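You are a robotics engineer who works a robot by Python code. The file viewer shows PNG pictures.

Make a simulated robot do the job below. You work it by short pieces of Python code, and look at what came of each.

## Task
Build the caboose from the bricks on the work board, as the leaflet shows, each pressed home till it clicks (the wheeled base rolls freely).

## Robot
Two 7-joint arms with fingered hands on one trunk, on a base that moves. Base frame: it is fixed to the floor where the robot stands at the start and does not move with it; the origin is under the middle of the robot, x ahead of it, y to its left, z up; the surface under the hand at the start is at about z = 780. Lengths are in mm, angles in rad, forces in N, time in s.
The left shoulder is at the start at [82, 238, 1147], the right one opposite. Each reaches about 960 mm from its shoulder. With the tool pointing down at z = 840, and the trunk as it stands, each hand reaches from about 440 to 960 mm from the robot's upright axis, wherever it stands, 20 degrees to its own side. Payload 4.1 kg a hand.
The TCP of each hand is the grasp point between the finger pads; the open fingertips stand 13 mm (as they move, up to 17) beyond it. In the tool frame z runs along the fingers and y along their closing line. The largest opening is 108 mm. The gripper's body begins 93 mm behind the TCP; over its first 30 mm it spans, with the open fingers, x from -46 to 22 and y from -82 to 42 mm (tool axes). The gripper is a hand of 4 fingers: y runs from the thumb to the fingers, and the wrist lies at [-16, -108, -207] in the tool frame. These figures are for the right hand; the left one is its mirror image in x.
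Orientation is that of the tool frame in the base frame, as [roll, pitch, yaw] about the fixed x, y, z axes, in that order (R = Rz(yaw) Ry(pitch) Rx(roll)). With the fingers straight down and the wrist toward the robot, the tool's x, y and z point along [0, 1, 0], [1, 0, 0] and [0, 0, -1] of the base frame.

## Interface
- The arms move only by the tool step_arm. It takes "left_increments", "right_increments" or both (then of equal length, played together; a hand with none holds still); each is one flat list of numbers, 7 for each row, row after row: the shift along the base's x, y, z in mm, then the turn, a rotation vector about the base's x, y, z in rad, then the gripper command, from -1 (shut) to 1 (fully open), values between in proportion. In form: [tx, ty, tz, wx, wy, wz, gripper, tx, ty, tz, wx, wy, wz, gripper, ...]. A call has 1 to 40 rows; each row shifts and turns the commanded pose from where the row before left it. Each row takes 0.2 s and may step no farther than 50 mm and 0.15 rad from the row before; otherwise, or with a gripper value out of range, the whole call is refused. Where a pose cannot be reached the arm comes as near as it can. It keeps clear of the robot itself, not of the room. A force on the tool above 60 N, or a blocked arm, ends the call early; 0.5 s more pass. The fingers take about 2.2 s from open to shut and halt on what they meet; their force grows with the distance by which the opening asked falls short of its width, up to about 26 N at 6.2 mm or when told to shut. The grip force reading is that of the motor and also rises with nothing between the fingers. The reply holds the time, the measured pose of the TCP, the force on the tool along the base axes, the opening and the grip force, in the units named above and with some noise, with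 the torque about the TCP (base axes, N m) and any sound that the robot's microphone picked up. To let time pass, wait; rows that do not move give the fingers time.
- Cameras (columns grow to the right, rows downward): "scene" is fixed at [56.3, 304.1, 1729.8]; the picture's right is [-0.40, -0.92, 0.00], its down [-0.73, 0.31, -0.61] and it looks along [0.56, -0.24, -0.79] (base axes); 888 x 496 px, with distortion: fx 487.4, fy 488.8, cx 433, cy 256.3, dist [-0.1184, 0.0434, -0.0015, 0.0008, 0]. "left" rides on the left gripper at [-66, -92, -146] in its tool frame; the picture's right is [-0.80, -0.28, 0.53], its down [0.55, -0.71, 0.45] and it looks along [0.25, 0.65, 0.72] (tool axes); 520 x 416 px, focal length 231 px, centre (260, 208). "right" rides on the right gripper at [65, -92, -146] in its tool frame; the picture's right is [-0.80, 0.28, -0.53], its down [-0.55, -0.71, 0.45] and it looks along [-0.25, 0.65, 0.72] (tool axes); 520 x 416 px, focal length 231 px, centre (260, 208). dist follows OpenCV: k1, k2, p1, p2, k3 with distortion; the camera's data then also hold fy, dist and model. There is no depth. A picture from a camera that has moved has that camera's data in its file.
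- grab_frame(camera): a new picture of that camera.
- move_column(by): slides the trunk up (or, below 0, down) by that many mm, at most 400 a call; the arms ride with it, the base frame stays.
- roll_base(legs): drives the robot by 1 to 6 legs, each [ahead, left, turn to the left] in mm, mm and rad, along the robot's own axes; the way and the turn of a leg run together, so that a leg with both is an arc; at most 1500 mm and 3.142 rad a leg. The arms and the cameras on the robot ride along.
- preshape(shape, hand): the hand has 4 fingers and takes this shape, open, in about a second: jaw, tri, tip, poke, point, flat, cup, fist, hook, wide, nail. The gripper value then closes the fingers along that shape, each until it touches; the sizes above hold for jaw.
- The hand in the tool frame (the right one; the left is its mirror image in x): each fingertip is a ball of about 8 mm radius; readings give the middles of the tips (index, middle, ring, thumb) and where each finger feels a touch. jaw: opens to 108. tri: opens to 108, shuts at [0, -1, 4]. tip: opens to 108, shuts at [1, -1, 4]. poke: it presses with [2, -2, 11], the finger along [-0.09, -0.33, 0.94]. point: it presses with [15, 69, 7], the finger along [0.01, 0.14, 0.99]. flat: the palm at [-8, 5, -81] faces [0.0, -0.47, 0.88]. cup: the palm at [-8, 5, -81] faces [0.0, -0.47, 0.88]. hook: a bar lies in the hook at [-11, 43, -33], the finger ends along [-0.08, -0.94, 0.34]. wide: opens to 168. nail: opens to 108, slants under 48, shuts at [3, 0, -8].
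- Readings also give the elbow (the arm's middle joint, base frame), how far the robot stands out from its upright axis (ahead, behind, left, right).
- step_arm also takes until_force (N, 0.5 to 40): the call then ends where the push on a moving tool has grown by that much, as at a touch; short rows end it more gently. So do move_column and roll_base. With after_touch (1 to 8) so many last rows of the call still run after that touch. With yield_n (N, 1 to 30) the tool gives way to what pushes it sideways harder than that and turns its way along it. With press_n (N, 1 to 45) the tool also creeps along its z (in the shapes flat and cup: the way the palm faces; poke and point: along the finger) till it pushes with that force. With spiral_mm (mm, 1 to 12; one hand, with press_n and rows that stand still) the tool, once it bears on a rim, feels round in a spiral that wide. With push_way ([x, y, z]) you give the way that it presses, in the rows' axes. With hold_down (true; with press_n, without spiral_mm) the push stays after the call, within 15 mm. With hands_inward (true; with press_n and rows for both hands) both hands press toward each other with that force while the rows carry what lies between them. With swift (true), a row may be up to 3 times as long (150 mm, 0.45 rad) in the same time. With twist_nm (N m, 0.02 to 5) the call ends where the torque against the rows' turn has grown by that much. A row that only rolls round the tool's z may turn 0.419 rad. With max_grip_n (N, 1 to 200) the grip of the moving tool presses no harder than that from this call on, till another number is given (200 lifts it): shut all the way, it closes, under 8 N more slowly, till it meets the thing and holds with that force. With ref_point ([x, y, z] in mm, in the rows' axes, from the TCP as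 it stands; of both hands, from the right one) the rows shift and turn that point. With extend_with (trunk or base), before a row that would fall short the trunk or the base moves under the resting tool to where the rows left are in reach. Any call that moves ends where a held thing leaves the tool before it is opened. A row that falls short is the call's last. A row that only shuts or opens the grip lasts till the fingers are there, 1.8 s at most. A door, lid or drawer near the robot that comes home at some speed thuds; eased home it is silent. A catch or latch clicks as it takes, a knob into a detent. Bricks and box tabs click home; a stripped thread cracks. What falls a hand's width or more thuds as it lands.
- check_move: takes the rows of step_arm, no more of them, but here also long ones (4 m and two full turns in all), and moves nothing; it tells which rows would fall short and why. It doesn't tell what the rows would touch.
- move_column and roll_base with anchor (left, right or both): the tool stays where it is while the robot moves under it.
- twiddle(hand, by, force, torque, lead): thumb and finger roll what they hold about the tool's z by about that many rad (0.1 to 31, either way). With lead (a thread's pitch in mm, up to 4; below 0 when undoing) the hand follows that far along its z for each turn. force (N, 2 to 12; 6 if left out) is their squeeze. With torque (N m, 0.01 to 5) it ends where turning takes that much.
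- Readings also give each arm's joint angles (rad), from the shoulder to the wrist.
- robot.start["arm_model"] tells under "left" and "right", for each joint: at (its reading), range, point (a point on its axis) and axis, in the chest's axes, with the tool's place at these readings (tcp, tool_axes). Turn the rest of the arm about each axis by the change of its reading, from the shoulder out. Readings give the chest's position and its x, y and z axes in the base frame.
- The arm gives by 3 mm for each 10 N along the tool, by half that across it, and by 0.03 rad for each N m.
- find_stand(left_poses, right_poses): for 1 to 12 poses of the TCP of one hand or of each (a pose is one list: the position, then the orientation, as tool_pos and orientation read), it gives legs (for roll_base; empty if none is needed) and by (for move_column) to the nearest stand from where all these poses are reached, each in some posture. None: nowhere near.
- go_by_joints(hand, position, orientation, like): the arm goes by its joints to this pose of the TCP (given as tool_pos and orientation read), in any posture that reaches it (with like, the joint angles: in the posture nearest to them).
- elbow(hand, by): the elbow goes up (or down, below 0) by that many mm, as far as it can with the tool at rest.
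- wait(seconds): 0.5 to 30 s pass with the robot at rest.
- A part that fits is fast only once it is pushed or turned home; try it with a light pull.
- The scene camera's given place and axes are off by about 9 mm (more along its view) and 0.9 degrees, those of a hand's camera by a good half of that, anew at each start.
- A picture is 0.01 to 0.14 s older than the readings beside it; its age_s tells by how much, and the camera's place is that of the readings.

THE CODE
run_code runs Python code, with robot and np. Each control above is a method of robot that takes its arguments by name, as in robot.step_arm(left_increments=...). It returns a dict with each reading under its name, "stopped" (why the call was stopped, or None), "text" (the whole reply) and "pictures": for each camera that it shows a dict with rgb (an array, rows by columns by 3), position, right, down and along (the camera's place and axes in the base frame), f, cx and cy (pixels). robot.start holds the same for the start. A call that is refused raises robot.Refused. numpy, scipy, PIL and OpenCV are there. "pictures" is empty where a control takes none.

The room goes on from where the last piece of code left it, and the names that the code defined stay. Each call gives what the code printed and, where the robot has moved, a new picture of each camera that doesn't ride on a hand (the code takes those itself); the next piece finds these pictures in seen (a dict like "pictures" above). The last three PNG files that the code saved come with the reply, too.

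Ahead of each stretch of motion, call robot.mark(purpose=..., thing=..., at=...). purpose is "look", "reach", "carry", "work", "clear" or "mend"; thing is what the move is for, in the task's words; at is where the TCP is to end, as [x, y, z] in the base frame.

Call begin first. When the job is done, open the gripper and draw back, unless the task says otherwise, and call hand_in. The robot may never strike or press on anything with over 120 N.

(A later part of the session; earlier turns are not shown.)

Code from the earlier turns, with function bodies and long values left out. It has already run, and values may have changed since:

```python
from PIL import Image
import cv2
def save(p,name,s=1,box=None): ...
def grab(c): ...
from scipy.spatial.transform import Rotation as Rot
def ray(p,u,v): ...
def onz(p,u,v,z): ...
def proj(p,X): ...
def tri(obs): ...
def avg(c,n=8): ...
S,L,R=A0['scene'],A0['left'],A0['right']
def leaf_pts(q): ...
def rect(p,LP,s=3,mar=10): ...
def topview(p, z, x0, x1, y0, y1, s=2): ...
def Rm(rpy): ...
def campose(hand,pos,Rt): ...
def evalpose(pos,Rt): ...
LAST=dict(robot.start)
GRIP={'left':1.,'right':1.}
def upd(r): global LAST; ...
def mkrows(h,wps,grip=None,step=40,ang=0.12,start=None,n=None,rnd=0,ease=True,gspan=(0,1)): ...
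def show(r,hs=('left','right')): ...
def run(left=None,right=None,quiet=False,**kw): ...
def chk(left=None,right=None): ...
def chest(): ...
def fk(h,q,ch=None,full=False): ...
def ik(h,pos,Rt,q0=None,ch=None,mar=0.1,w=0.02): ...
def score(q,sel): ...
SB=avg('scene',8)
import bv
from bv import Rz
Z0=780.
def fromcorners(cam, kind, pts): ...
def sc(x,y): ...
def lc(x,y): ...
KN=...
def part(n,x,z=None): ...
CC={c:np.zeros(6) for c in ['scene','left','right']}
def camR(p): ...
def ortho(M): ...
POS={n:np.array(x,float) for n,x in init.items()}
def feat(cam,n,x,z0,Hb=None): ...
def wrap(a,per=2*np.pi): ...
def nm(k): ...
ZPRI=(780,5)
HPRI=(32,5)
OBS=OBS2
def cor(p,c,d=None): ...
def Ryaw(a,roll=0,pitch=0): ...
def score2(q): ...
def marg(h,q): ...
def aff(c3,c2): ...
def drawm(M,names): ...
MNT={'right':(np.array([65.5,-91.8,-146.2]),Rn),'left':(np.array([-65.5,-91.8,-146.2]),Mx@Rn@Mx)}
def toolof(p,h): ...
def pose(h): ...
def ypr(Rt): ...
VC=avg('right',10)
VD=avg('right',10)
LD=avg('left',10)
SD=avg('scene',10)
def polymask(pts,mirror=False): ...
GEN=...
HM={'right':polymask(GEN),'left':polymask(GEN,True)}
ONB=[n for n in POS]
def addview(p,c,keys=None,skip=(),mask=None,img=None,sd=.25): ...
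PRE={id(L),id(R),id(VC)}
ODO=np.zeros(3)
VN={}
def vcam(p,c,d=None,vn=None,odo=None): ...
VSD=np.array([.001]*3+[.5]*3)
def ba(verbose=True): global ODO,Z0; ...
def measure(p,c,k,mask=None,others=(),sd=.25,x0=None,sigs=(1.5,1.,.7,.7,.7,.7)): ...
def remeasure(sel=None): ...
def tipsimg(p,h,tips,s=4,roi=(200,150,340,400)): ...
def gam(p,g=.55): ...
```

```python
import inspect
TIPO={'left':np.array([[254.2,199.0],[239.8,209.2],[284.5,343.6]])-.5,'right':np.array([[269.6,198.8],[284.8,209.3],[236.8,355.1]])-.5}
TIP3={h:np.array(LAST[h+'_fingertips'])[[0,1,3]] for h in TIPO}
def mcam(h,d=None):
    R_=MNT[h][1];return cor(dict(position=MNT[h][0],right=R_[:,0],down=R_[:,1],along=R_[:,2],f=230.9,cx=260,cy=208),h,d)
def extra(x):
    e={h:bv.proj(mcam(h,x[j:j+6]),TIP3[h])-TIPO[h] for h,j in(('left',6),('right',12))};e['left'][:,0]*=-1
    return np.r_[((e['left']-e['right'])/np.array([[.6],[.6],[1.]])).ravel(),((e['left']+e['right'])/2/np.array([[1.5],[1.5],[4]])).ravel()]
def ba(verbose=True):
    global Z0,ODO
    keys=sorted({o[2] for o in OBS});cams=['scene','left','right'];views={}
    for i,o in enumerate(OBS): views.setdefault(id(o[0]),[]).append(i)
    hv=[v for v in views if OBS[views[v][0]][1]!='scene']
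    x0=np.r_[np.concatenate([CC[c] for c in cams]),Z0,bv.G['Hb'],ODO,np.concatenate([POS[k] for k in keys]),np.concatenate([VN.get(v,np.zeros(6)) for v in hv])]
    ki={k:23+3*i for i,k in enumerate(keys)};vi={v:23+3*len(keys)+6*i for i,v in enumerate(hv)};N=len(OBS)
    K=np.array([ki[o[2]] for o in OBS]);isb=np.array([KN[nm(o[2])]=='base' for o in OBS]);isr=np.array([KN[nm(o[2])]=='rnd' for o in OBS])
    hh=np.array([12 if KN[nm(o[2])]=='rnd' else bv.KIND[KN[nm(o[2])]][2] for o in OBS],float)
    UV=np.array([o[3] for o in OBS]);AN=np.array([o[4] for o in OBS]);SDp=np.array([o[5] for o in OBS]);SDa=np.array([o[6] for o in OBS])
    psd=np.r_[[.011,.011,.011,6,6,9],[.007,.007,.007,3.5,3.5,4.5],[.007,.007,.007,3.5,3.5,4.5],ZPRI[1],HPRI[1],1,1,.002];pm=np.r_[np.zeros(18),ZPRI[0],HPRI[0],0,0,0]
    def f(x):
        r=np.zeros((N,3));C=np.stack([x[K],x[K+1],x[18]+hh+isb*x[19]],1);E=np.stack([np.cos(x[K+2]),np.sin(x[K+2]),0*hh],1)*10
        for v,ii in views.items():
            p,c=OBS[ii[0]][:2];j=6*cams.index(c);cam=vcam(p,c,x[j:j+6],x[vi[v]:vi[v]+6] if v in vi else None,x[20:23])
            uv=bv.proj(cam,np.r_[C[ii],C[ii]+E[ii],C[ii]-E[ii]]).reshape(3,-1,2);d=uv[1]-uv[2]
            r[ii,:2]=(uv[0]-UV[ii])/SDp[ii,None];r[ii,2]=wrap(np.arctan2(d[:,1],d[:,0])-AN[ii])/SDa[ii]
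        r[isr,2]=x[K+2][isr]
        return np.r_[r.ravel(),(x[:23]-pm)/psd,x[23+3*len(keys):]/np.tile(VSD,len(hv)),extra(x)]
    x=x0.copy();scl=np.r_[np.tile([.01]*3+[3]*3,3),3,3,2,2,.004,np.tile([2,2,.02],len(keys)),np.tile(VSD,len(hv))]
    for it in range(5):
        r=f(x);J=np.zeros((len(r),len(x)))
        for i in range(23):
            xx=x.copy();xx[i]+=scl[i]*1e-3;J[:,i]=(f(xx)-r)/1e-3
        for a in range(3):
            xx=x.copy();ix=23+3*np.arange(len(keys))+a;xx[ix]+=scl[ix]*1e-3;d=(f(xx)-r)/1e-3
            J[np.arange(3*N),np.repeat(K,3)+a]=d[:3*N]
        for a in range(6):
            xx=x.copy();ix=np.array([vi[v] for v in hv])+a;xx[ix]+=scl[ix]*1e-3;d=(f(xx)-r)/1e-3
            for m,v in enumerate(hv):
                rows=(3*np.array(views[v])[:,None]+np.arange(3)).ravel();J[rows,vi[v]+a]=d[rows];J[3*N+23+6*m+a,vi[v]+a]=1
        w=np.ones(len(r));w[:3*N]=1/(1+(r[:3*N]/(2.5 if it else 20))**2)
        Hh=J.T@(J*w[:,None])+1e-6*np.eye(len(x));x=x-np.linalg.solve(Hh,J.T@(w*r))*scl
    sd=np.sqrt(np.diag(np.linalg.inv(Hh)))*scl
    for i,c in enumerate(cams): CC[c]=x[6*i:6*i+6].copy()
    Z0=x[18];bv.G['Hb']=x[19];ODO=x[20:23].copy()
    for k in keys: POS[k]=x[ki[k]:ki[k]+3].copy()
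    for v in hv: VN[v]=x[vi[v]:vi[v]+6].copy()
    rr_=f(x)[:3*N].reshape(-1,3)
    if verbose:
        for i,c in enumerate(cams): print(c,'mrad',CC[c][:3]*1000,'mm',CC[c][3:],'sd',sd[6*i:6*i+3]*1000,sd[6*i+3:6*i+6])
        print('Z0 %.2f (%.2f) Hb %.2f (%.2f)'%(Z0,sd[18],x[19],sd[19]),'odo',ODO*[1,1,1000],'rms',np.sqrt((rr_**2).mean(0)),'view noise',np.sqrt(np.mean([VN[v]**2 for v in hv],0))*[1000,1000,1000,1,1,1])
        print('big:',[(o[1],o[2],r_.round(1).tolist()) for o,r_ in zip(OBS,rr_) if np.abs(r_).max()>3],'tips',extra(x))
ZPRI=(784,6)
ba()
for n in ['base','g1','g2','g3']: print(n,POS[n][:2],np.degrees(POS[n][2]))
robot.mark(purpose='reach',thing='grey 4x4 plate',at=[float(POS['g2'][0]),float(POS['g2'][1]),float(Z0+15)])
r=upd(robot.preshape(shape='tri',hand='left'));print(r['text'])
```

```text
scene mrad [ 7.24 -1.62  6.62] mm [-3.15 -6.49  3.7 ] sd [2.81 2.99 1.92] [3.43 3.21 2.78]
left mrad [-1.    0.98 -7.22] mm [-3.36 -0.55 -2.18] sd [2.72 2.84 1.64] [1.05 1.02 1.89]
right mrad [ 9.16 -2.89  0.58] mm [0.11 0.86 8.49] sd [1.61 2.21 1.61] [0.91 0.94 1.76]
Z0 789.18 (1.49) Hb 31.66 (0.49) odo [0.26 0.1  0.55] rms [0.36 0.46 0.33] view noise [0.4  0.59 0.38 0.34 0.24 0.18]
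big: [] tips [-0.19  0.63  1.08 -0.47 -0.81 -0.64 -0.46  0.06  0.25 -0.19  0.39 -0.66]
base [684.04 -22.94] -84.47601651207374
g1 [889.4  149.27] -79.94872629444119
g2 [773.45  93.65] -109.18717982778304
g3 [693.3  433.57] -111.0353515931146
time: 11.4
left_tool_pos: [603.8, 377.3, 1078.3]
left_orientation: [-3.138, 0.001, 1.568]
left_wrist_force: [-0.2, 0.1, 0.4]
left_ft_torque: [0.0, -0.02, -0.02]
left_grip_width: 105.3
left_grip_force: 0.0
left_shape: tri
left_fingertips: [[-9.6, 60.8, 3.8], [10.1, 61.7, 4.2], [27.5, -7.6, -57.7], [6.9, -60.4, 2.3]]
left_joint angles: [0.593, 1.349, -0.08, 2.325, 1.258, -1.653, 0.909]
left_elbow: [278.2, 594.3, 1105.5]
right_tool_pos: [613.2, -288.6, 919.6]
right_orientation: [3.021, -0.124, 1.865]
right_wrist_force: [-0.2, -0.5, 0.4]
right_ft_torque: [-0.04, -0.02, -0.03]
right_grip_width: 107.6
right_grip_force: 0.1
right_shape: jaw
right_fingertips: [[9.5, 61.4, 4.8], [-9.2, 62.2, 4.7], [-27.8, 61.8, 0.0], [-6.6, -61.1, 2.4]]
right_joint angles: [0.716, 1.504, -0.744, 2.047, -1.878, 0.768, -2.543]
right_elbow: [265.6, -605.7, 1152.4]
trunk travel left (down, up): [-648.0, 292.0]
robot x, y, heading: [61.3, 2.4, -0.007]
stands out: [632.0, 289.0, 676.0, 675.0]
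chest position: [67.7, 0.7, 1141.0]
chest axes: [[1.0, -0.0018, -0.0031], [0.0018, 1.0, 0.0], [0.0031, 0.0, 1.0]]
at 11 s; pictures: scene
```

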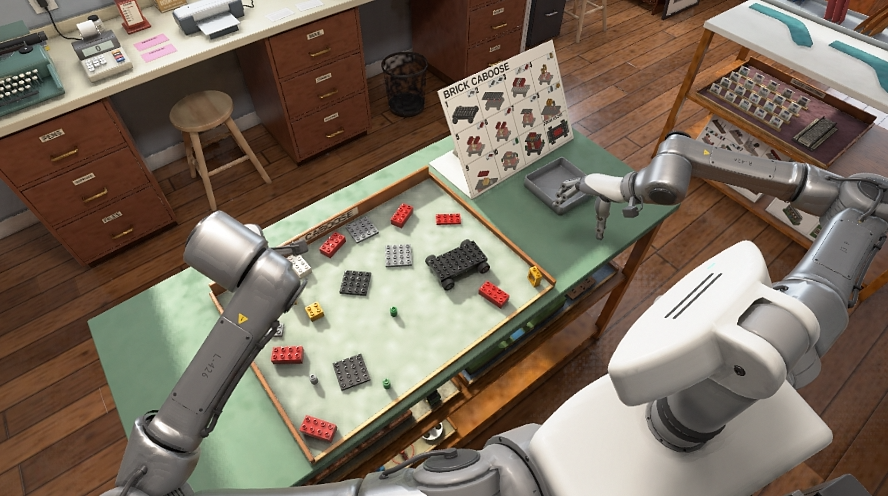

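```python
def gcmd(w): return float(np.clip(w/53.5-1,-1,1))
def nearyaw(a,ref,per=np.pi): return ref+wrap(a-ref,per)
def mark(p,t,at): robot.mark(purpose=p,thing=t,at=[round(float(x),1) for x in at])
def ok(h,rows):
    r=robot.check_move(**{h+'_increments':[float(x) for x in np.ravel(rows)]})
    good='every row is in reach' in r['text']
    if not good: print(r['text'])
    return good
def where(h):
    p,Rt=pose(h);print('  cam-tool',p,'ypr',ypr(Rt),'tips',LAST[h+'_fingertips'],'q',LAST[h+'_joint angles'])
a=nearyaw(POS['g3'][2],1.2);tp=np.r_[POS['g3'][:2],Z0+60]
rows=mkrows('left',[(tp,Ryaw(a))],grip=gcmd(80))
if ok('left',mkrows('left',[(tp,Ryaw(a)),(tp-[0,0,45],Ryaw(a))])):
    mark('reach','grey 2x4 plate',tp-[0,0,43])
    r=run(left=rows);where('left');print(tp,np.degrees(a))
    V=avg('left',6);save(V,'z1.png',2)
```

```text
t 15.0 stopped: None
  left pos [692.8, 433.6, 850.6] ori [3.139, -0.002, 2.77] F [-0.2, -0.2, 0.3] T [0.02, -0.01, 0.01] w 79.4 gf 0.1
   left joints allow a turn about the tool's z of : [4.712, -1.047]
  cam-tool [691.57 433.76 850.24] ypr [68.82  0.14 -0.24] tips [[-9.7, 48.8, 4.3], [9.9, 48.3, 4.1], [26.7, -7.9, -59.9], [6.0, -48.7, 1.8]] q [0.656, 0.988, -0.689, 1.881, 0.559, -1.939, 1.874]
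[693.3  433.57 849.18] 68.96464840688539
at 15 s; pictures: scene, z1.png
```

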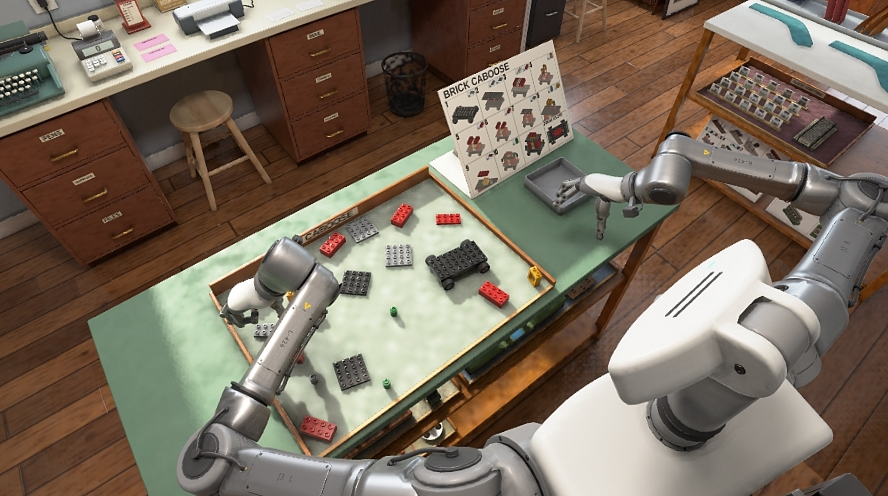

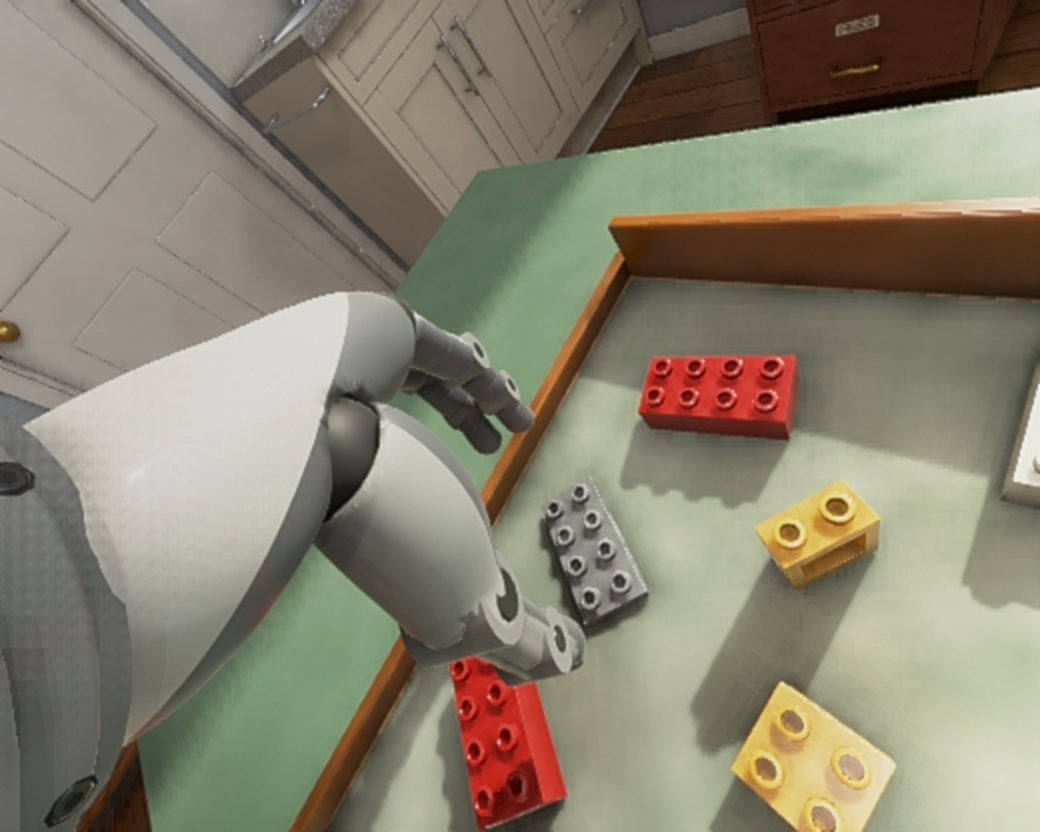

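```python
def m2(pts,d=3):
    m=polymask(np.array(pts)/2);return cv2.dilate(m,np.ones((2*d-1,2*d-1),np.uint8))
MK={}
MK['left',80]=m2([(0,425),(150,365),(340,290),(400,300),(480,335),(535,410),(530,432),(500,450),(478,455),(455,440),(470,480),(500,560),(530,600),(575,620),(588,650),(575,675),(515,685),(490,660),(420,668),(395,625),(315,545),(130,745),(110,832),(0,832)],2)
def addview(p,c,keys=None,skip=(),mask=None,img=None,sd=.25,frac=.15,quiet=False):
    cam=vcam(p,c);ims=[];H,W=p['rgb'].shape[:2];mask=HM.get(c) if mask is None else mask;got={}
    for k in (keys or ONB):
        if k in skip: continue
        pt=part(nm(k),POS[k]);X=np.concatenate([bv.bounds(q) for q in bv.prims(pt[0])])@pt[1].T+pt[2]
        if ((X-cam['position'])@cam['along']).min()<30: continue
        uv=bv.proj(cam,X);bad=(uv.min(1)<1)|(uv[:,0]>W-2)|(uv[:,1]>H-2)
        if mask is not None: bad|=mask[np.clip(uv[:,1].astype(int),0,H-1),np.clip(uv[:,0].astype(int),0,W-1)]>0
        if bad.mean()>frac: continue
        oth=[part(nm(j),POS[j]) for j in ONB if j!=k and np.linalg.norm(POS[j][:2]-POS[k][:2])<130]
        f=measure(p,c,k,sd=sd,others=oth,mask=mask)
        if f is None: continue
        OBS.append(f['obs']);got[k]=f['x']
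        if not quiet: print('  ',k,(f['x']-POS[k])*[1,1,57.3],end=';')
        ims.append(bv.overlay(f['cam'],[part(nm(k),f['x'])],s=4,mask=mask))
    if img and ims: save(bv.tile(ims),img)
    print();return got
got=addview(V,'left',mask=MK['left',80],img='z1.png',frac=.3);ba();print(POS['g3'],got['g3'])
```

```text
r5 [-1.61 -1.42 -0.68];   r6 [-0.83 -0.59 -0.57];   g3 [-0.78 -0.23  0.08];   y [-1.02 -0.84 -0.39];   w1 [-1.17 -0.6  -3.98];
scene mrad [ 6.73 -1.24  6.15] mm [-3.25 -6.93  4.69] sd [2.74 2.9  1.71] [3.26 3.1  1.97]
left mrad [-2.16  2.27 -7.7 ] mm [-3.47 -0.97 -1.91] sd [2.06 2.26 1.56] [0.94 0.86 1.21]
right mrad [ 9.35 -3.51  0.05] mm [0.08 0.78 8.72] sd [1.57 2.04 1.4 ] [0.84 0.82 1.35]
Z0 789.40 (1.29) Hb 31.62 (0.48) odo [0.21 0.04 0.38] rms [0.38 0.44 0.39] view noise [0.42 0.51 0.39 0.3  0.25 0.17]
big: [] tips [-0.18  0.66  1.11 -0.48 -0.71 -0.54 -0.33  0.15  0.39 -0.09  0.42 -0.54]
[692.9  433.26  -1.94] [692.52 433.34  -1.94]
at 15 s; pictures: z1.png
```

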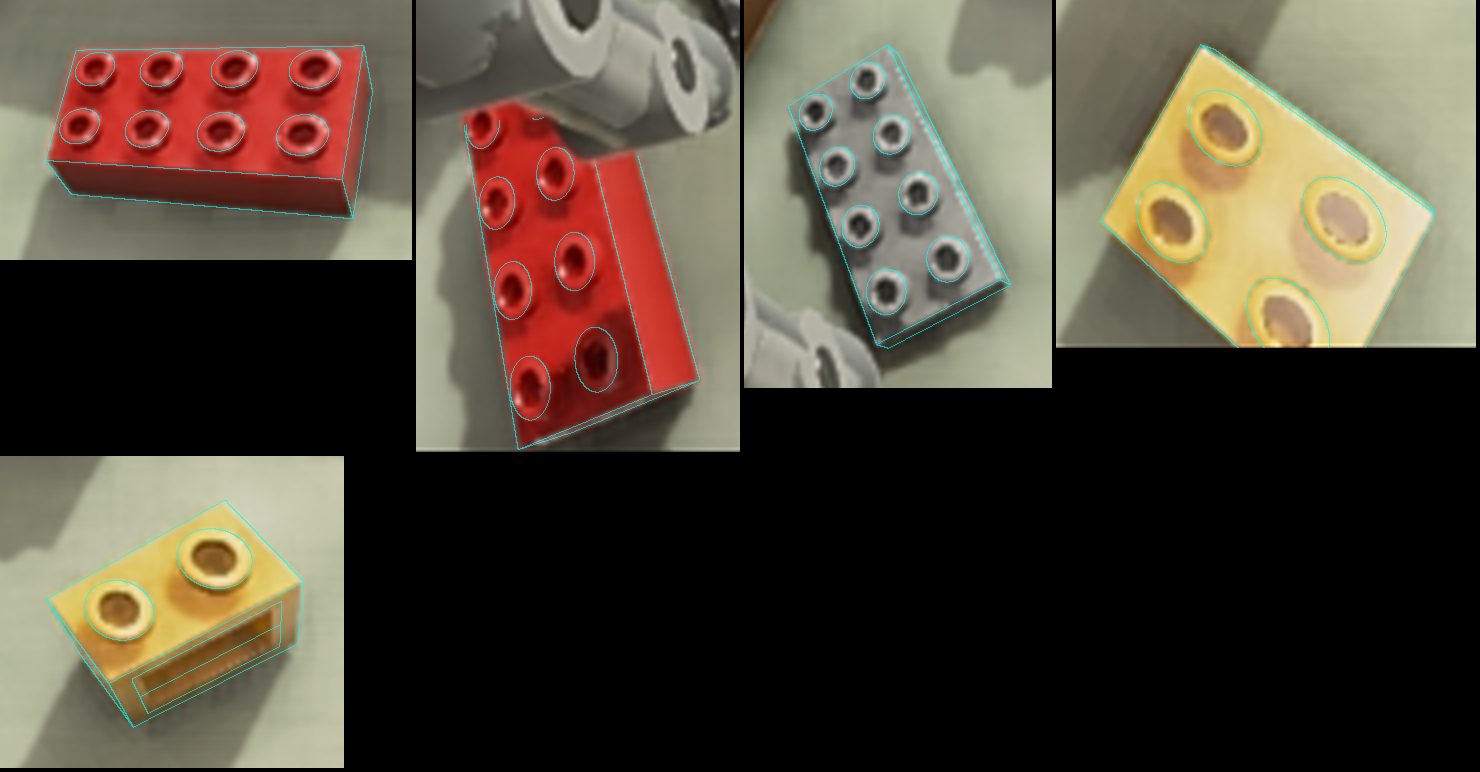

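```python
def grasp_pose(h,k,a,z,off=2.5,pitch=-.02,offy=0.):
    Rt=Ryaw(a,pitch=pitch);sg=1 if h=='left' else -1
    p=np.r_[POS[k][:2],z]-Rt[:,0]*off*sg-Rt[:,1]*offy;p[2]=z
    return p,Rt
def down_rows(h,p,Rt,slow=6,extra=4,ds=1.5,grip=None,step=20):
    r1=mkrows(h,[(p+[0,0,slow],Rt)],grip=grip,step=step,ease=False)
    g=r1[-1,6];n=int(np.ceil((slow+extra)/ds))
    return np.r_[r1,np.tile([0,0,-ds,0,0,0,g],(n,1))]
a=nearyaw(POS['g3'][2],1.2);gp,gR=grasp_pose('left','g3',a,Z0+12.0)
r=run(left=down_rows('left',gp,gR),until_force=2.5);print(r['text'][:200]);where('left');print(gp)
print({k:v for k,v in r.items() if 'touch' in k})
V=avg('left',6);save(V,'z1.png',5,(190,170,360,370))
```

```text
t 18.4 stopped: None
  left pos [694.8, 434.8, 802.9] ori [3.133, 0.0, 2.779] F [0.3, 2.4, 13.0] T [-0.17, 0.17, -0.01] w 78.9 gf 0.0
   left_touch : [None, [10.3, 49.5, 12.4], None, None]
   left joints allow a turn about the tool's z of : [4.712, -1.047]
time: 18.4
left_tool_pos: [694.8, 434.8, 802.9]
left_orientation: [3.133, 0.0, 2.779]
left_wrist_force: [0.3, 2.4, 13.0]
left_ft_torque: [-0.17, 0.17, -0.01]
left_grip_width: 78.9
left_grip_force: 0.0
  cam-tool [694.92 432.79 802.89] ypr [69.41  0.17 -0.62] tips [[-9.7, 48.8, 4.3], [10.3, 49.3, 4.2], [26.7, -7.9, -59.9], [6.0, -48.7, 1.8]] q [0.614, 0.939, -0.733, 1.806, 0.483, -1.862, 1.89]
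[695.24 432.37 801.4 ]
{'left_touch': [None, [10.3, 49.5, 12.4], None, None]}
at 18 s; pictures: scene, z1.png
```

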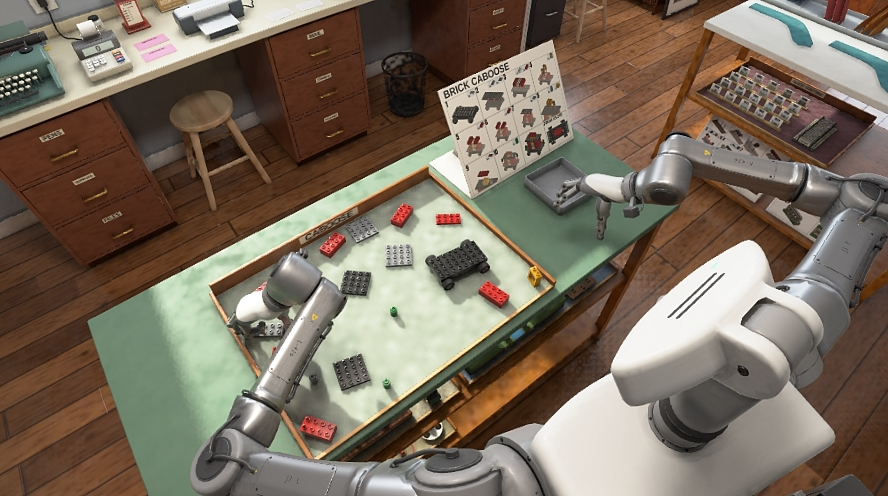

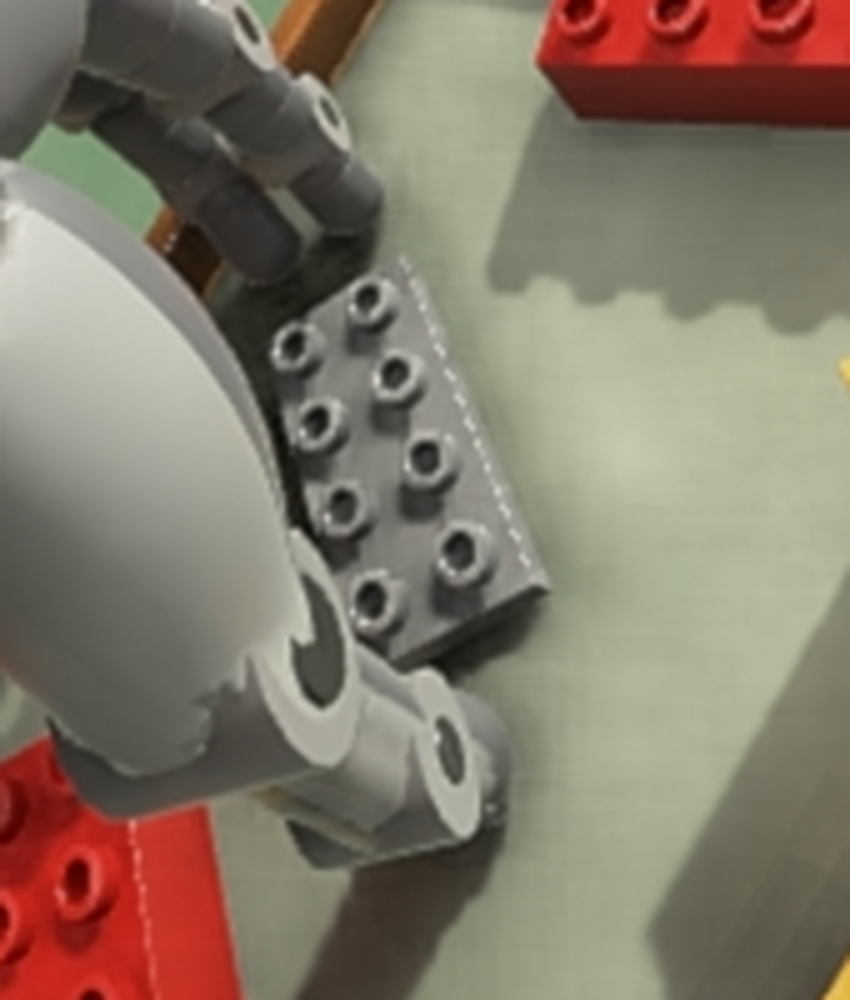

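```python
print(r['text'])
got=addview(V,'left',mask=MK['left',80],img='z1.png',frac=.3);ZPRI=(790.5,.5);ba()
```

```text
time: 18.4
left_tool_pos: [694.8, 434.8, 802.9]
left_orientation: [3.133, 0.0, 2.779]
left_wrist_force: [0.3, 2.4, 13.0]
left_ft_torque: [-0.17, 0.17, -0.01]
left_grip_width: 78.9
left_grip_force: 0.0
left_shape: tri
left_fingertips: [[-9.7, 48.8, 4.3], [10.3, 49.3, 4.2], [26.7, -7.9, -59.9], [6.0, -48.7, 1.8]]
left_touch: [-, [10.3, 49.5, 12.4], -, -]
left_joint angles: [0.614, 0.939, -0.733, 1.806, 0.483, -1.862, 1.89]
left_elbow: [346.9, 514.3, 973.8]
right_tool_pos: [612.4, -288.3, 919.8]
right_orientation: [3.019, -0.124, 1.866]
right_wrist_force: [0.0, 0.1, 0.0]
right_ft_torque: [0.01, 0.05, 0.02]
right_grip_width: 107.6
right_grip_force: 0.0
right_shape: jaw
right_fingertips: [[9.5, 61.4, 4.8], [-9.2, 62.2, 4.7], [-27.8, 61.8, 0.0], [-6.6, -61.1, 2.4]]
right_joint angles: [0.714, 1.503, -0.745, 2.047, -1.88, 0.766, -2.543]
right_elbow: [269.6, -605.0, 1151.0]
left joints allow a turn about the tool's z of: [4.712, -1.047]
trunk travel left (down, up): [-648.0, 292.0]
robot x, y, heading: [61.3, 2.4, -0.007]
stands out: [674.0, 289.0, 596.0, 676.0]
chest position: [64.8, -1.2, 1141.6]
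chest axes: [[1.0, -0.0018, -0.002], [0.0018, 1.0, 0.0011], [0.002, -0.0011, 1.0]]
   r5 [ 0.14 -0.41  0.02];   r6 [ 0.44 -0.46  0.14];   g3 [ 0.48 -0.32  0.03];   y [ 0.64 -0.31 -0.06];   w1 [ 0.37 -0.15 -1.33];
scene mrad [ 6.89 -0.89  6.41] mm [-3.55 -7.39  3.94] sd [2.71 2.87 1.62] [3.23 3.07 1.76]
left mrad [-1.77  2.76 -7.65] mm [-4.11 -1.27 -2.52] sd [1.84 2.12 1.52] [0.81 0.75 0.71]
right mrad [ 9.24 -3.4   0.29] mm [0.55 0.37 8.04] sd [1.56 1.99 1.32] [0.75 0.67 0.91]
Z0 790.36 (0.47) Hb 31.59 (0.48) odo [0.26 0.02 0.36] rms [0.38 0.44 0.39] view noise [0.41 0.46 0.44 0.3  0.25 0.17]
big: [] tips [-0.18  0.62  1.13 -0.49 -0.83 -0.46 -0.7   0.44  0.    0.17  0.24 -0.55]
at 18 s; pictures: z1.png
```

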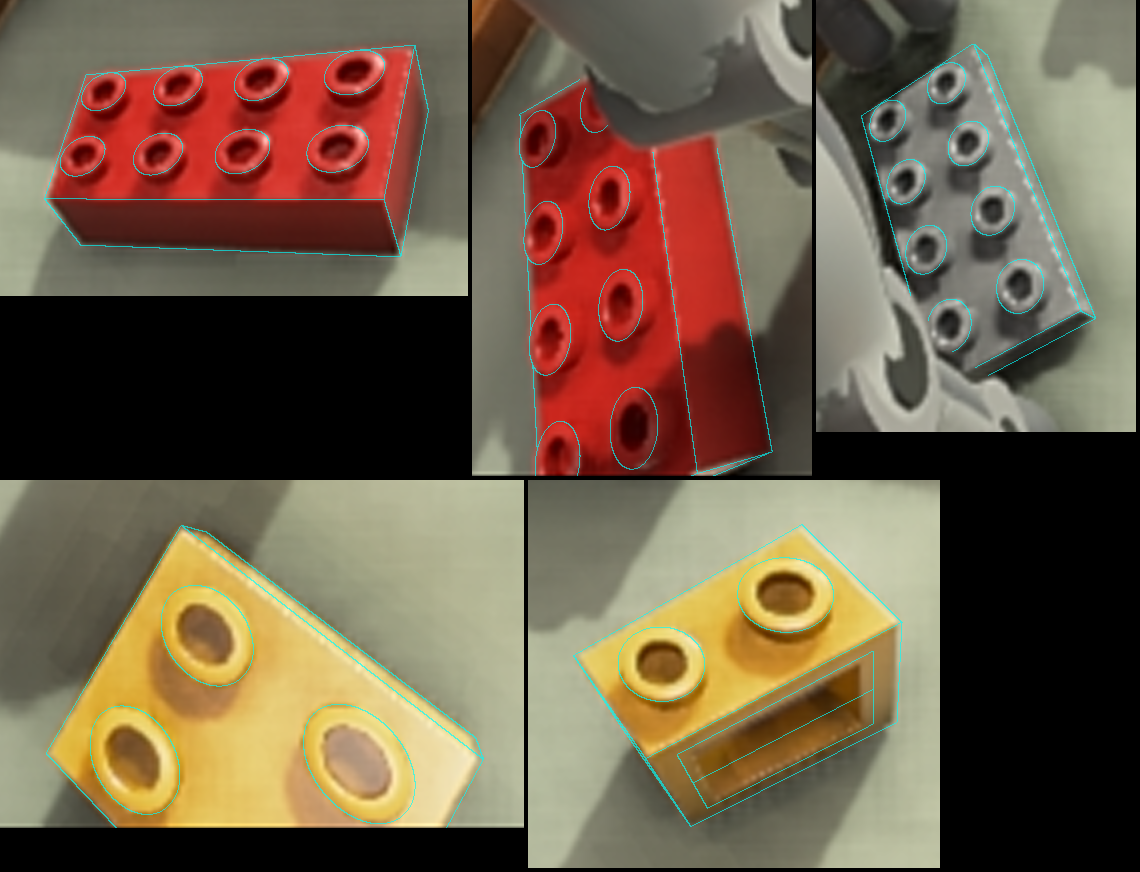

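```python
G0=dict(bv.G)
for k in ['r5','r6','g3','y','w1']:
    cam=vcam(V,'left',vn=VN[id(V)])
    class Lazy(list): pass
    def build(x,k=k):
        bv.G.update(sh=x[4],sr=x[5],hr=x[6]);return [part(k,x[:3],Z0+x[3])]
    f=bv.fit(cam,build,np.r_[POS[k],0,3.8,4.8,3.0],[.25,.25,.008,.4,.3,.2,.2],mask=MK['left',80],sigs=(.8,.7,.7,.7,.7,.7,.7))
    print(k,f['x']-np.r_[POS[k],0,0,0,0],f['sd'],f['sc'])
bv.G.update(G0)
```

```text
r5 [ 0.62  0.94  0.   -1.87  4.28  4.93  2.83] [0.05 0.07 0.   0.11 0.07 0.04 0.04] 18.683811689898743
r6 [-1.28  0.8  -0.01 -1.92  3.89  4.84  2.79] [0.18 0.12 0.   0.26 0.17 0.12 0.12] 48.096906356171765
g3 [-0.08  0.61  0.   -1.25  4.09  4.8   2.8 ] [0.06 0.16 0.   0.24 0.18 0.07 0.07] 36.16481731621217
y [-0.45  0.16 -0.   -2.23  3.11  4.78  2.88] [0.06 0.03 0.   0.22 0.28 0.07 0.04] 30.97502382684509
w1 [ 0.68  0.82 -0.01 -3.55  4.83  4.85  2.98] [0.08 0.08 0.   0.28 0.17 0.05 0.04] 33.95154919766622
at 18 s; pictures: none, as the robot has not moved
```

```python
bv.G.update(sh=4.2,sr=4.85,hr=2.85);G0=dict(bv.G);K0=dict(bv.KIND)
VS=[o[0] for o in OBS if o[1]=='left' and o[2]=='r5']
for p,c,k in [(V,'left','r5'),(V,'left','g3'),(V,'left','r6'),(VS[-2],'left','r5'),(VS[-2],'left','g3'),(LD,'left','k2'),(L,'left','k2'),(VC,'right','r3'),(VC,'right','base'),(VD,'right','base'),(R,'right','base'),(SB,'scene','base')]:
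    cam=vcam(p,c,vn=VN.get(id(p)));kd=KN[k]
    def build(x,k=k):
        bv.G.update(pitch=x[3],gap=x[4],sh=x[5])
        return [part(k,x[:3])]
    f=bv.fit(cam,build,np.r_[POS[k],16,.1,4.2],[.3,.3,.008,.1,.2,.3],mask=MK['left',80] if c=='left' and p is not LD and p is not L else None,sigs=(.8,.7,.7,.7,.7,.7,.7))
    print(c,k,f['x']-np.r_[POS[k],0,0,0],f['sd'],round(f['sc']))
bv.G.update(G0)
```

```text
left r5 [-0.24 -0.41  0.   15.9   0.46  4.18] [0.03 0.04 0.   0.02 0.05 0.06] 18
left g3 [ 0.1  -0.11 -0.   15.92  0.24  3.84] [0.05 0.1  0.   0.03 0.13 0.16] 36
left r6 [ 0.14 -0.34 -0.01 16.23  1.05  3.77] [0.09 0.09 0.   0.07 0.12 0.15] 46
left r5 [-0.1  -0.34 -0.   15.92  0.4   4.29] [0.04 0.05 0.   0.03 0.06 0.1 ] 20
left g3 [ 0.04 -0.12  0.   15.96  0.36  3.98] [0.06 0.1  0.   0.04 0.14 0.2 ] 36
left k2 [-0.12  0.17 -0.   15.89  0.72  5.24] [0.05 0.06 0.   0.04 0.14 0.44] 24
left k2 [-0.24  0.05 -0.   15.89  0.45  4.15] [0.07 0.07 0.   0.04 0.1  0.29] 29
right r3 [-0.25 -0.22  0.   15.96  0.5   4.33] [0.06 0.06 0.   0.04 0.06 0.11] 24
right base [-0.06 -0.21 -0.   15.86  0.12  4.38] [0.08 0.08 0.   0.03 0.12 0.1 ] 29
right base [ 0.32  0.19  0.   15.9   0.37  4.26] [0.06 0.07 0.   0.02 0.09 0.08] 30
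right base [-0.46 -0.03  0.   16.01  0.29  5.06] [0.09 0.07 0.   0.03 0.13 0.21] 32
scene base [-0.49  0.25  0.   15.99  0.05  6.68] [0.13 0.1  0.   0.05 0.19 0.22] 26
at 18 s; pictures: none, as the robot has not moved
```

```python
bv.G.update(pitch=15.92,gap=.3,sh=4.3,sr=4.85,hr=2.85)
w=Rz(a)@np.array([0,.012,0])
r=run(left=[[0,0,4.5,*w,GRIP['left']],[0,0,0,0,0,0,-1],[0,0,0,0,0,0,-1]]);where('left')
V=avg('left',6);save(V,'z1.png',5,(190,170,360,370))
```

```text
t 19.4 stopped: None
  left pos [694.8, 433.2, 804.3] ori [3.14, 0.002, 2.777] F [-0.9, 1.5, 11.5] T [0.05, 0.04, -0.08] w 65.2 gf 0.0
   left_mean force : [-0.6, 1.41, 9.46]
   right_mean force : [-0.13, -0.21, -0.25]
   left joints allow a turn about the tool's z of : [4.712, -1.047]
  cam-tool [694.43 433.46 805.05] ypr [69.1  -0.08 -0.21] tips [[-9.4, 37.7, 4.7], [10.2, 41.0, 3.7], [26.7, -7.9, -59.9], [4.1, -40.7, 3.0]] q [0.611, 0.942, -0.726, 1.813, 0.489, -1.861, 1.888]
at 19 s; pictures: scene, z1.png
```

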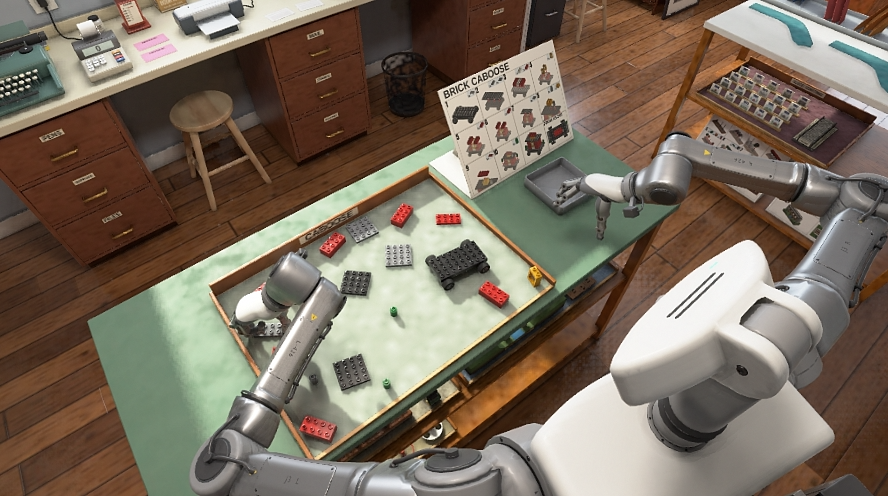

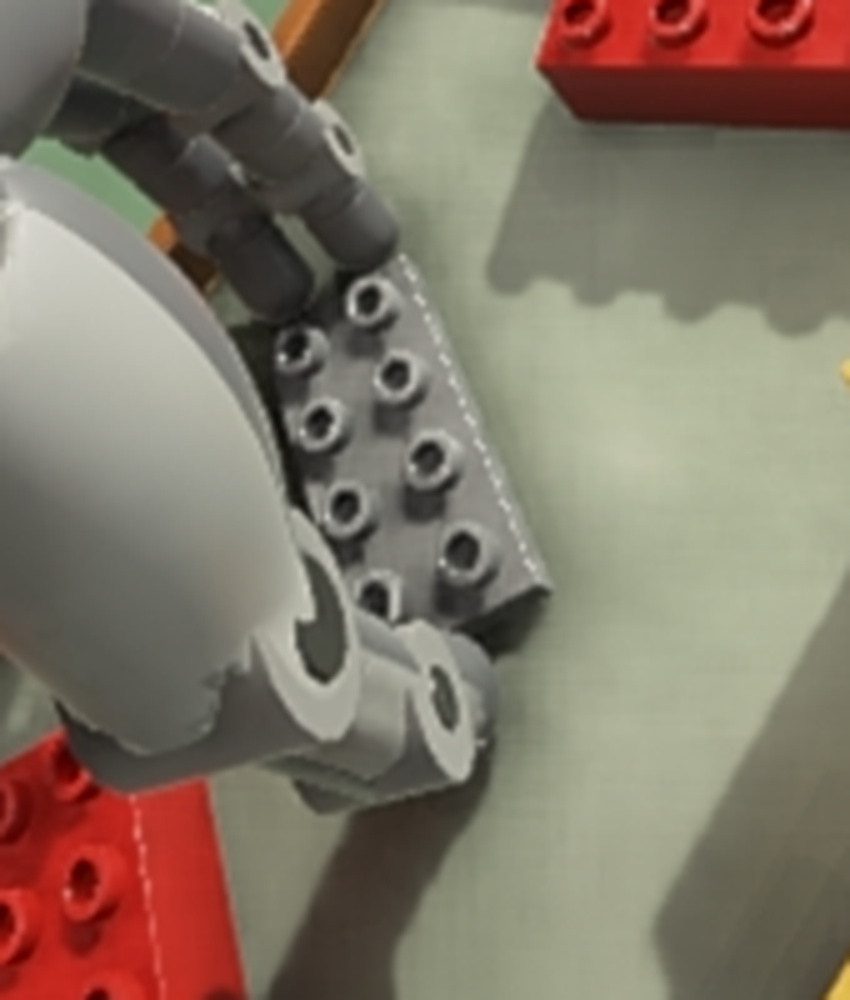

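```python
r=upd(robot.wait(seconds=0.5));show(r,['left']);where('left')
V=avg('left',6);save(gam(V,.7),'z1.png',6,(210,180,340,350))
```

```text
t 19.9 stopped: None
  left pos [694.5, 434.7, 805.5] ori [3.138, 0.004, 2.779] F [1.1, 2.1, 9.6] T [-0.06, 0.03, 0.0] w 54.7 gf 0.0
   left_mean force : [-0.62, 1.18, 9.92]
   right_mean force : [0.24, 0.45, 0.3]
  cam-tool [694.84 432.78 805.67] ypr [69.27 -0.23 -0.39] tips [[-8.7, 33.9, 3.7], [9.9, 33.4, 3.8], [26.7, -7.9, -59.9], [3.5, -37.0, 2.8]] q [0.613, 0.942, -0.726, 1.813, 0.487, -1.861, 1.89]
at 20 s; pictures: scene, z1.png
```

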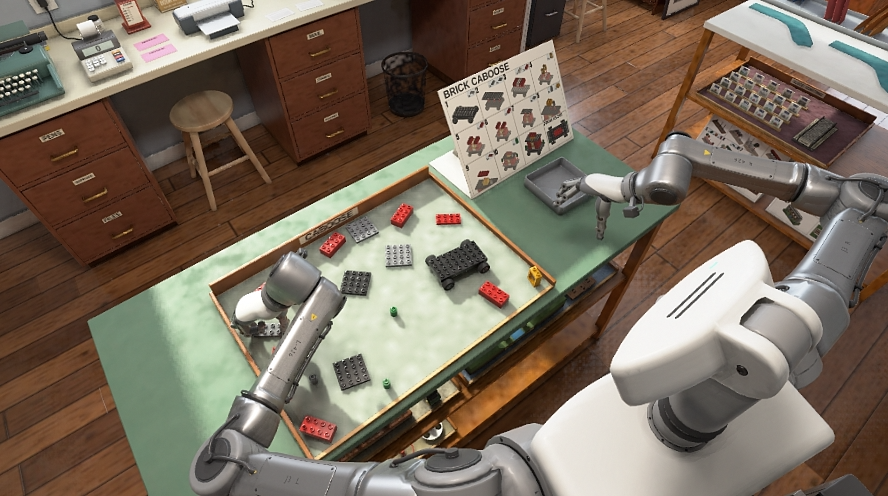

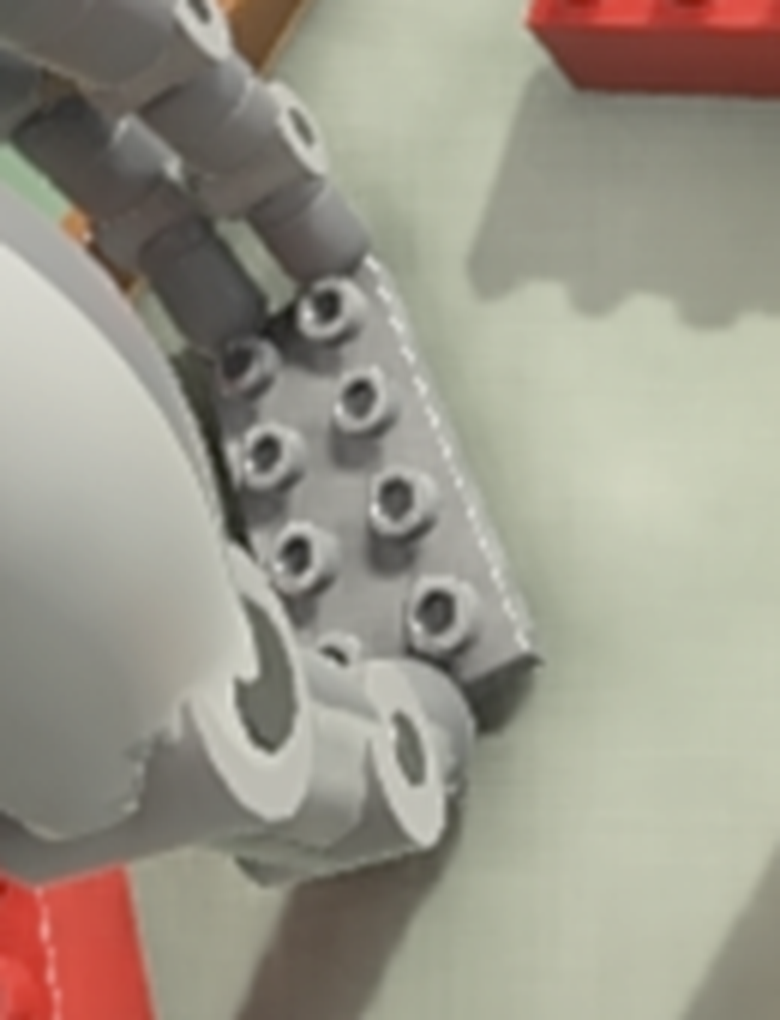

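```python
print(r['text'])
MK['left',64]=m2([(0,425),(150,365),(340,290),(400,300),(490,345),(525,390),(546,442),(530,456),(505,472),(490,476),(470,462),(490,510),(522,578),(560,580),(578,605),(572,635),(560,648),(505,658),(490,645),(430,660),(395,625),(315,545),(130,745),(110,832),(0,832)],2)
cam=cor(V,'left')
def b6(kind,R_,t_): return lambda x:[(kind,Rot.from_rotvec(x[3:6]).as_matrix()@R_,t_+x[:3])]
k_,R_,t_=part('g3',POS['g3'])
f=bv.fit(cam,b6(k_,R_,t_),np.zeros(6),[.3,.3,.3,.01,.01,.01],mask=MK['left',64],prior=(np.zeros(6),[3,3,1.5,.05,.05,.05]));print(f['x']*[1,1,1,57,57,57],f['sd'])
save(bv.tile([bv.overlay(cam,b6(k_,R_,t_)(f['x']),s=6,mask=MK['left',64]),tipsimg(gam(V),'left',LAST['left_fingertips'],s=6,roi=(210,180,340,350))]),'z1.png')
p_,Rt=pose('left');print((t_+f['x'][:3]-p_)@Rt)
sv=avg('scene',6);save(sv,'z2.png',10,(215,280,305,350))
```

```text
time: 19.9
left_tool_pos: [694.5, 434.7, 805.5]
left_orientation: [3.138, 0.004, 2.779]
left_wrist_force: [1.1, 2.1, 9.6]
left_mean force: [-0.62, 1.18, 9.92]
left_ft_torque: [-0.06, 0.03, 0.0]
left_grip_width: 54.7
left_grip_force: 0.0
left_shape: tri
left_fingertips: [[-8.7, 33.9, 3.7], [9.9, 33.4, 3.8], [26.7, -7.9, -59.9], [3.5, -37.0, 2.8]]
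left_joint angles: [0.613, 0.942, -0.726, 1.813, 0.487, -1.861, 1.89]
left_elbow: [350.7, 514.0, 972.5]
right_tool_pos: [612.7, -288.1, 919.9]
right_orientation: [3.019, -0.124, 1.866]
right_wrist_force: [-0.4, 0.2, -0.6]
right_mean force: [0.24, 0.45, 0.3]
right_ft_torque: [0.01, 0.0, 0.01]
right_grip_width: 107.6
right_grip_force: 0.1
right_shape: jaw
right_fingertips: [[9.5, 61.4, 4.8], [-9.2, 62.2, 4.7], [-27.8, 61.8, 0.0], [-6.6, -61.1, 2.4]]
right_joint angles: [0.714, 1.504, -0.745, 2.047, -1.88, 0.766, -2.543]
right_elbow: [269.6, -605.0, 1151.0]
trunk travel left (down, up): [-648.0, 292.0]
robot x, y, heading: [61.3, 2.4, -0.007]
stands out: [672.0, 289.0, 597.0, 676.0]
chest position: [65.7, -0.8, 1142.4]
chest axes: [[1.0, -0.0018, -0.0025], [0.0018, 1.0, 0.0009], [0.0025, -0.0009, 1.0]]
[-0.77  0.03 -0.31  0.73  1.2  -0.25] [0.11 0.23 0.29 0.01 0.01 0.  ]
[ 2.61 -0.62 15.6 ]
at 20 s; pictures: z1.png, z2.png
```

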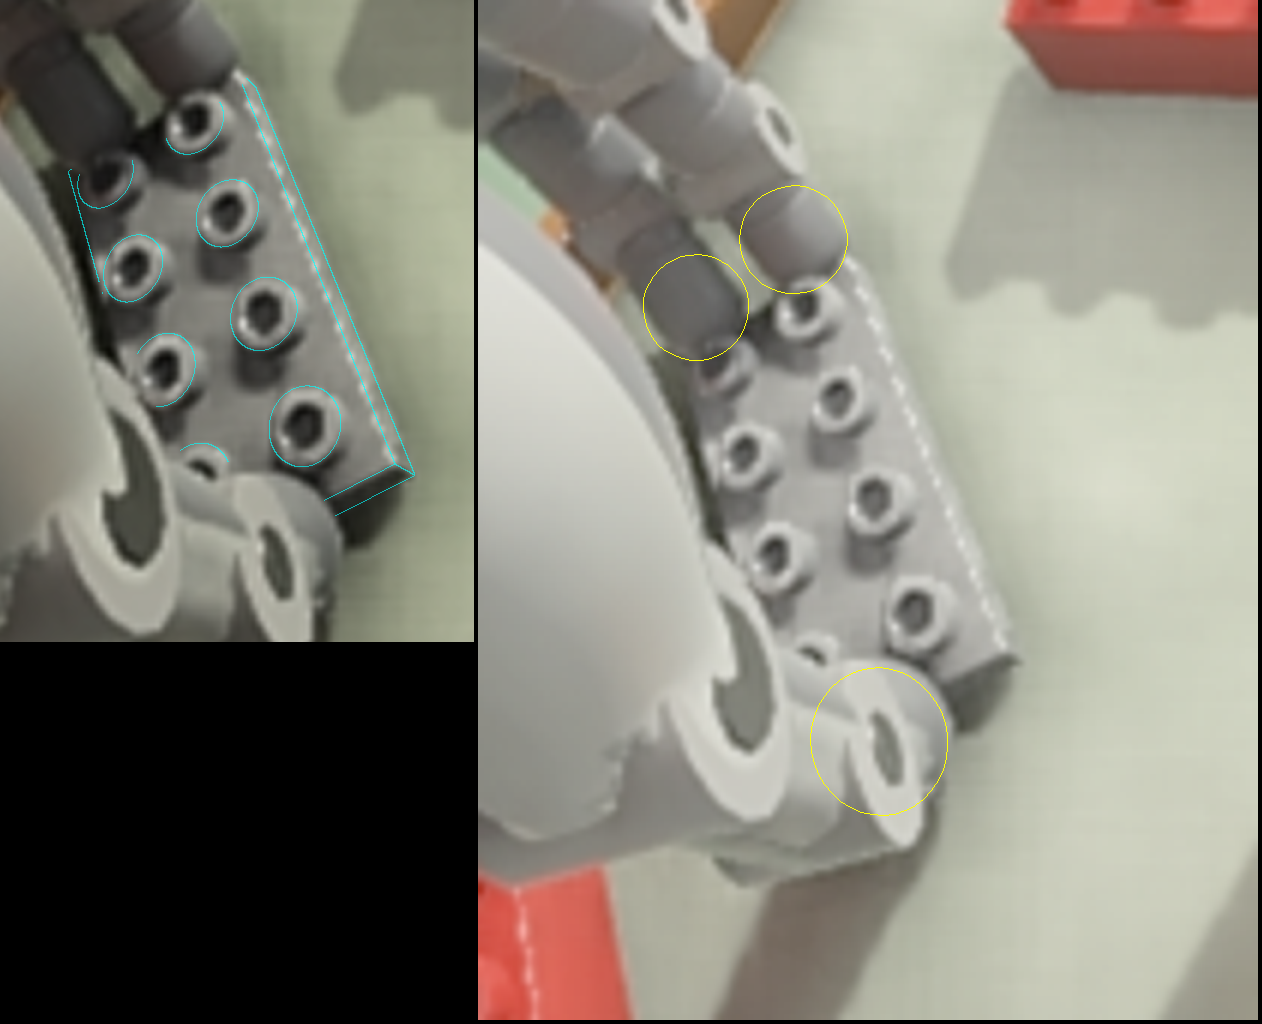

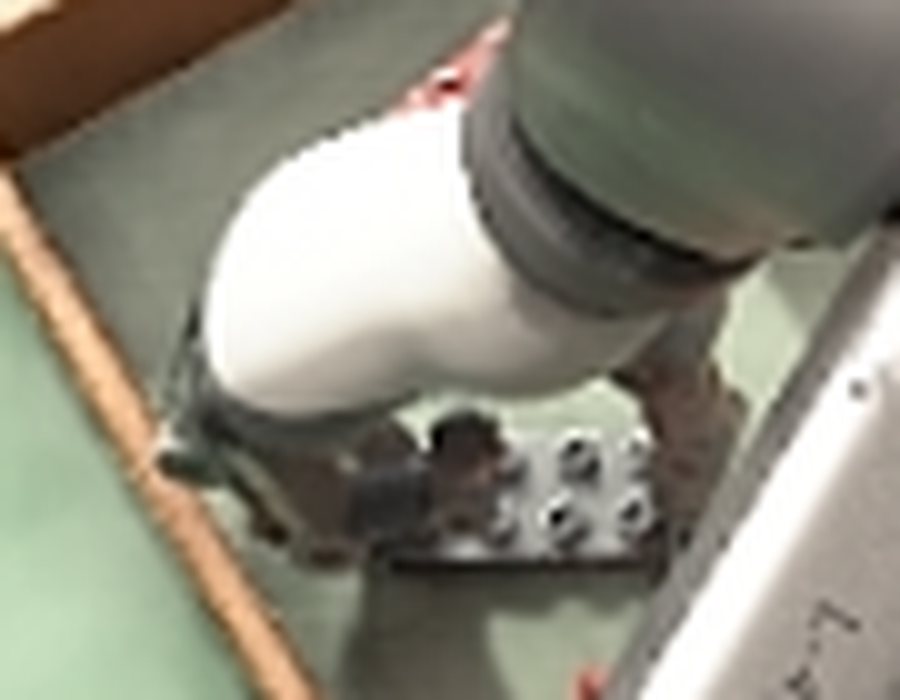

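```python
r=run(left=[[0,0,0,0,0,0,-1]]*3);where('left')
V=avg('left',6);save(gam(V,.7),'z1.png',6,(210,180,340,350))
```

```text
t 21.0 stopped: None
  left pos [694.8, 435.1, 805.1] ori [3.131, 0.008, 2.781] F [-0.6, 1.6, 10.4] T [0.53, -0.35, 0.09] w 38.4 gf 25.9
   left_mean force : [0.96, 2.31, 11.54]
   right_mean force : [-0.17, 0.06, -0.23]
   left joints allow a turn about the tool's z of : [4.712, -1.047]
  cam-tool [694.34 431.99 804.4 ] ypr [69.26 -0.4  -0.59] tips [[-7.7, 22.4, 3.5], [10.1, 25.7, 2.7], [28.2, -7.7, -61.2], [0.1, -18.1, 0.0]] q [0.613, 0.942, -0.73, 1.813, 0.48, -1.861, 1.892]
at 21 s; pictures: scene, z1.png
```

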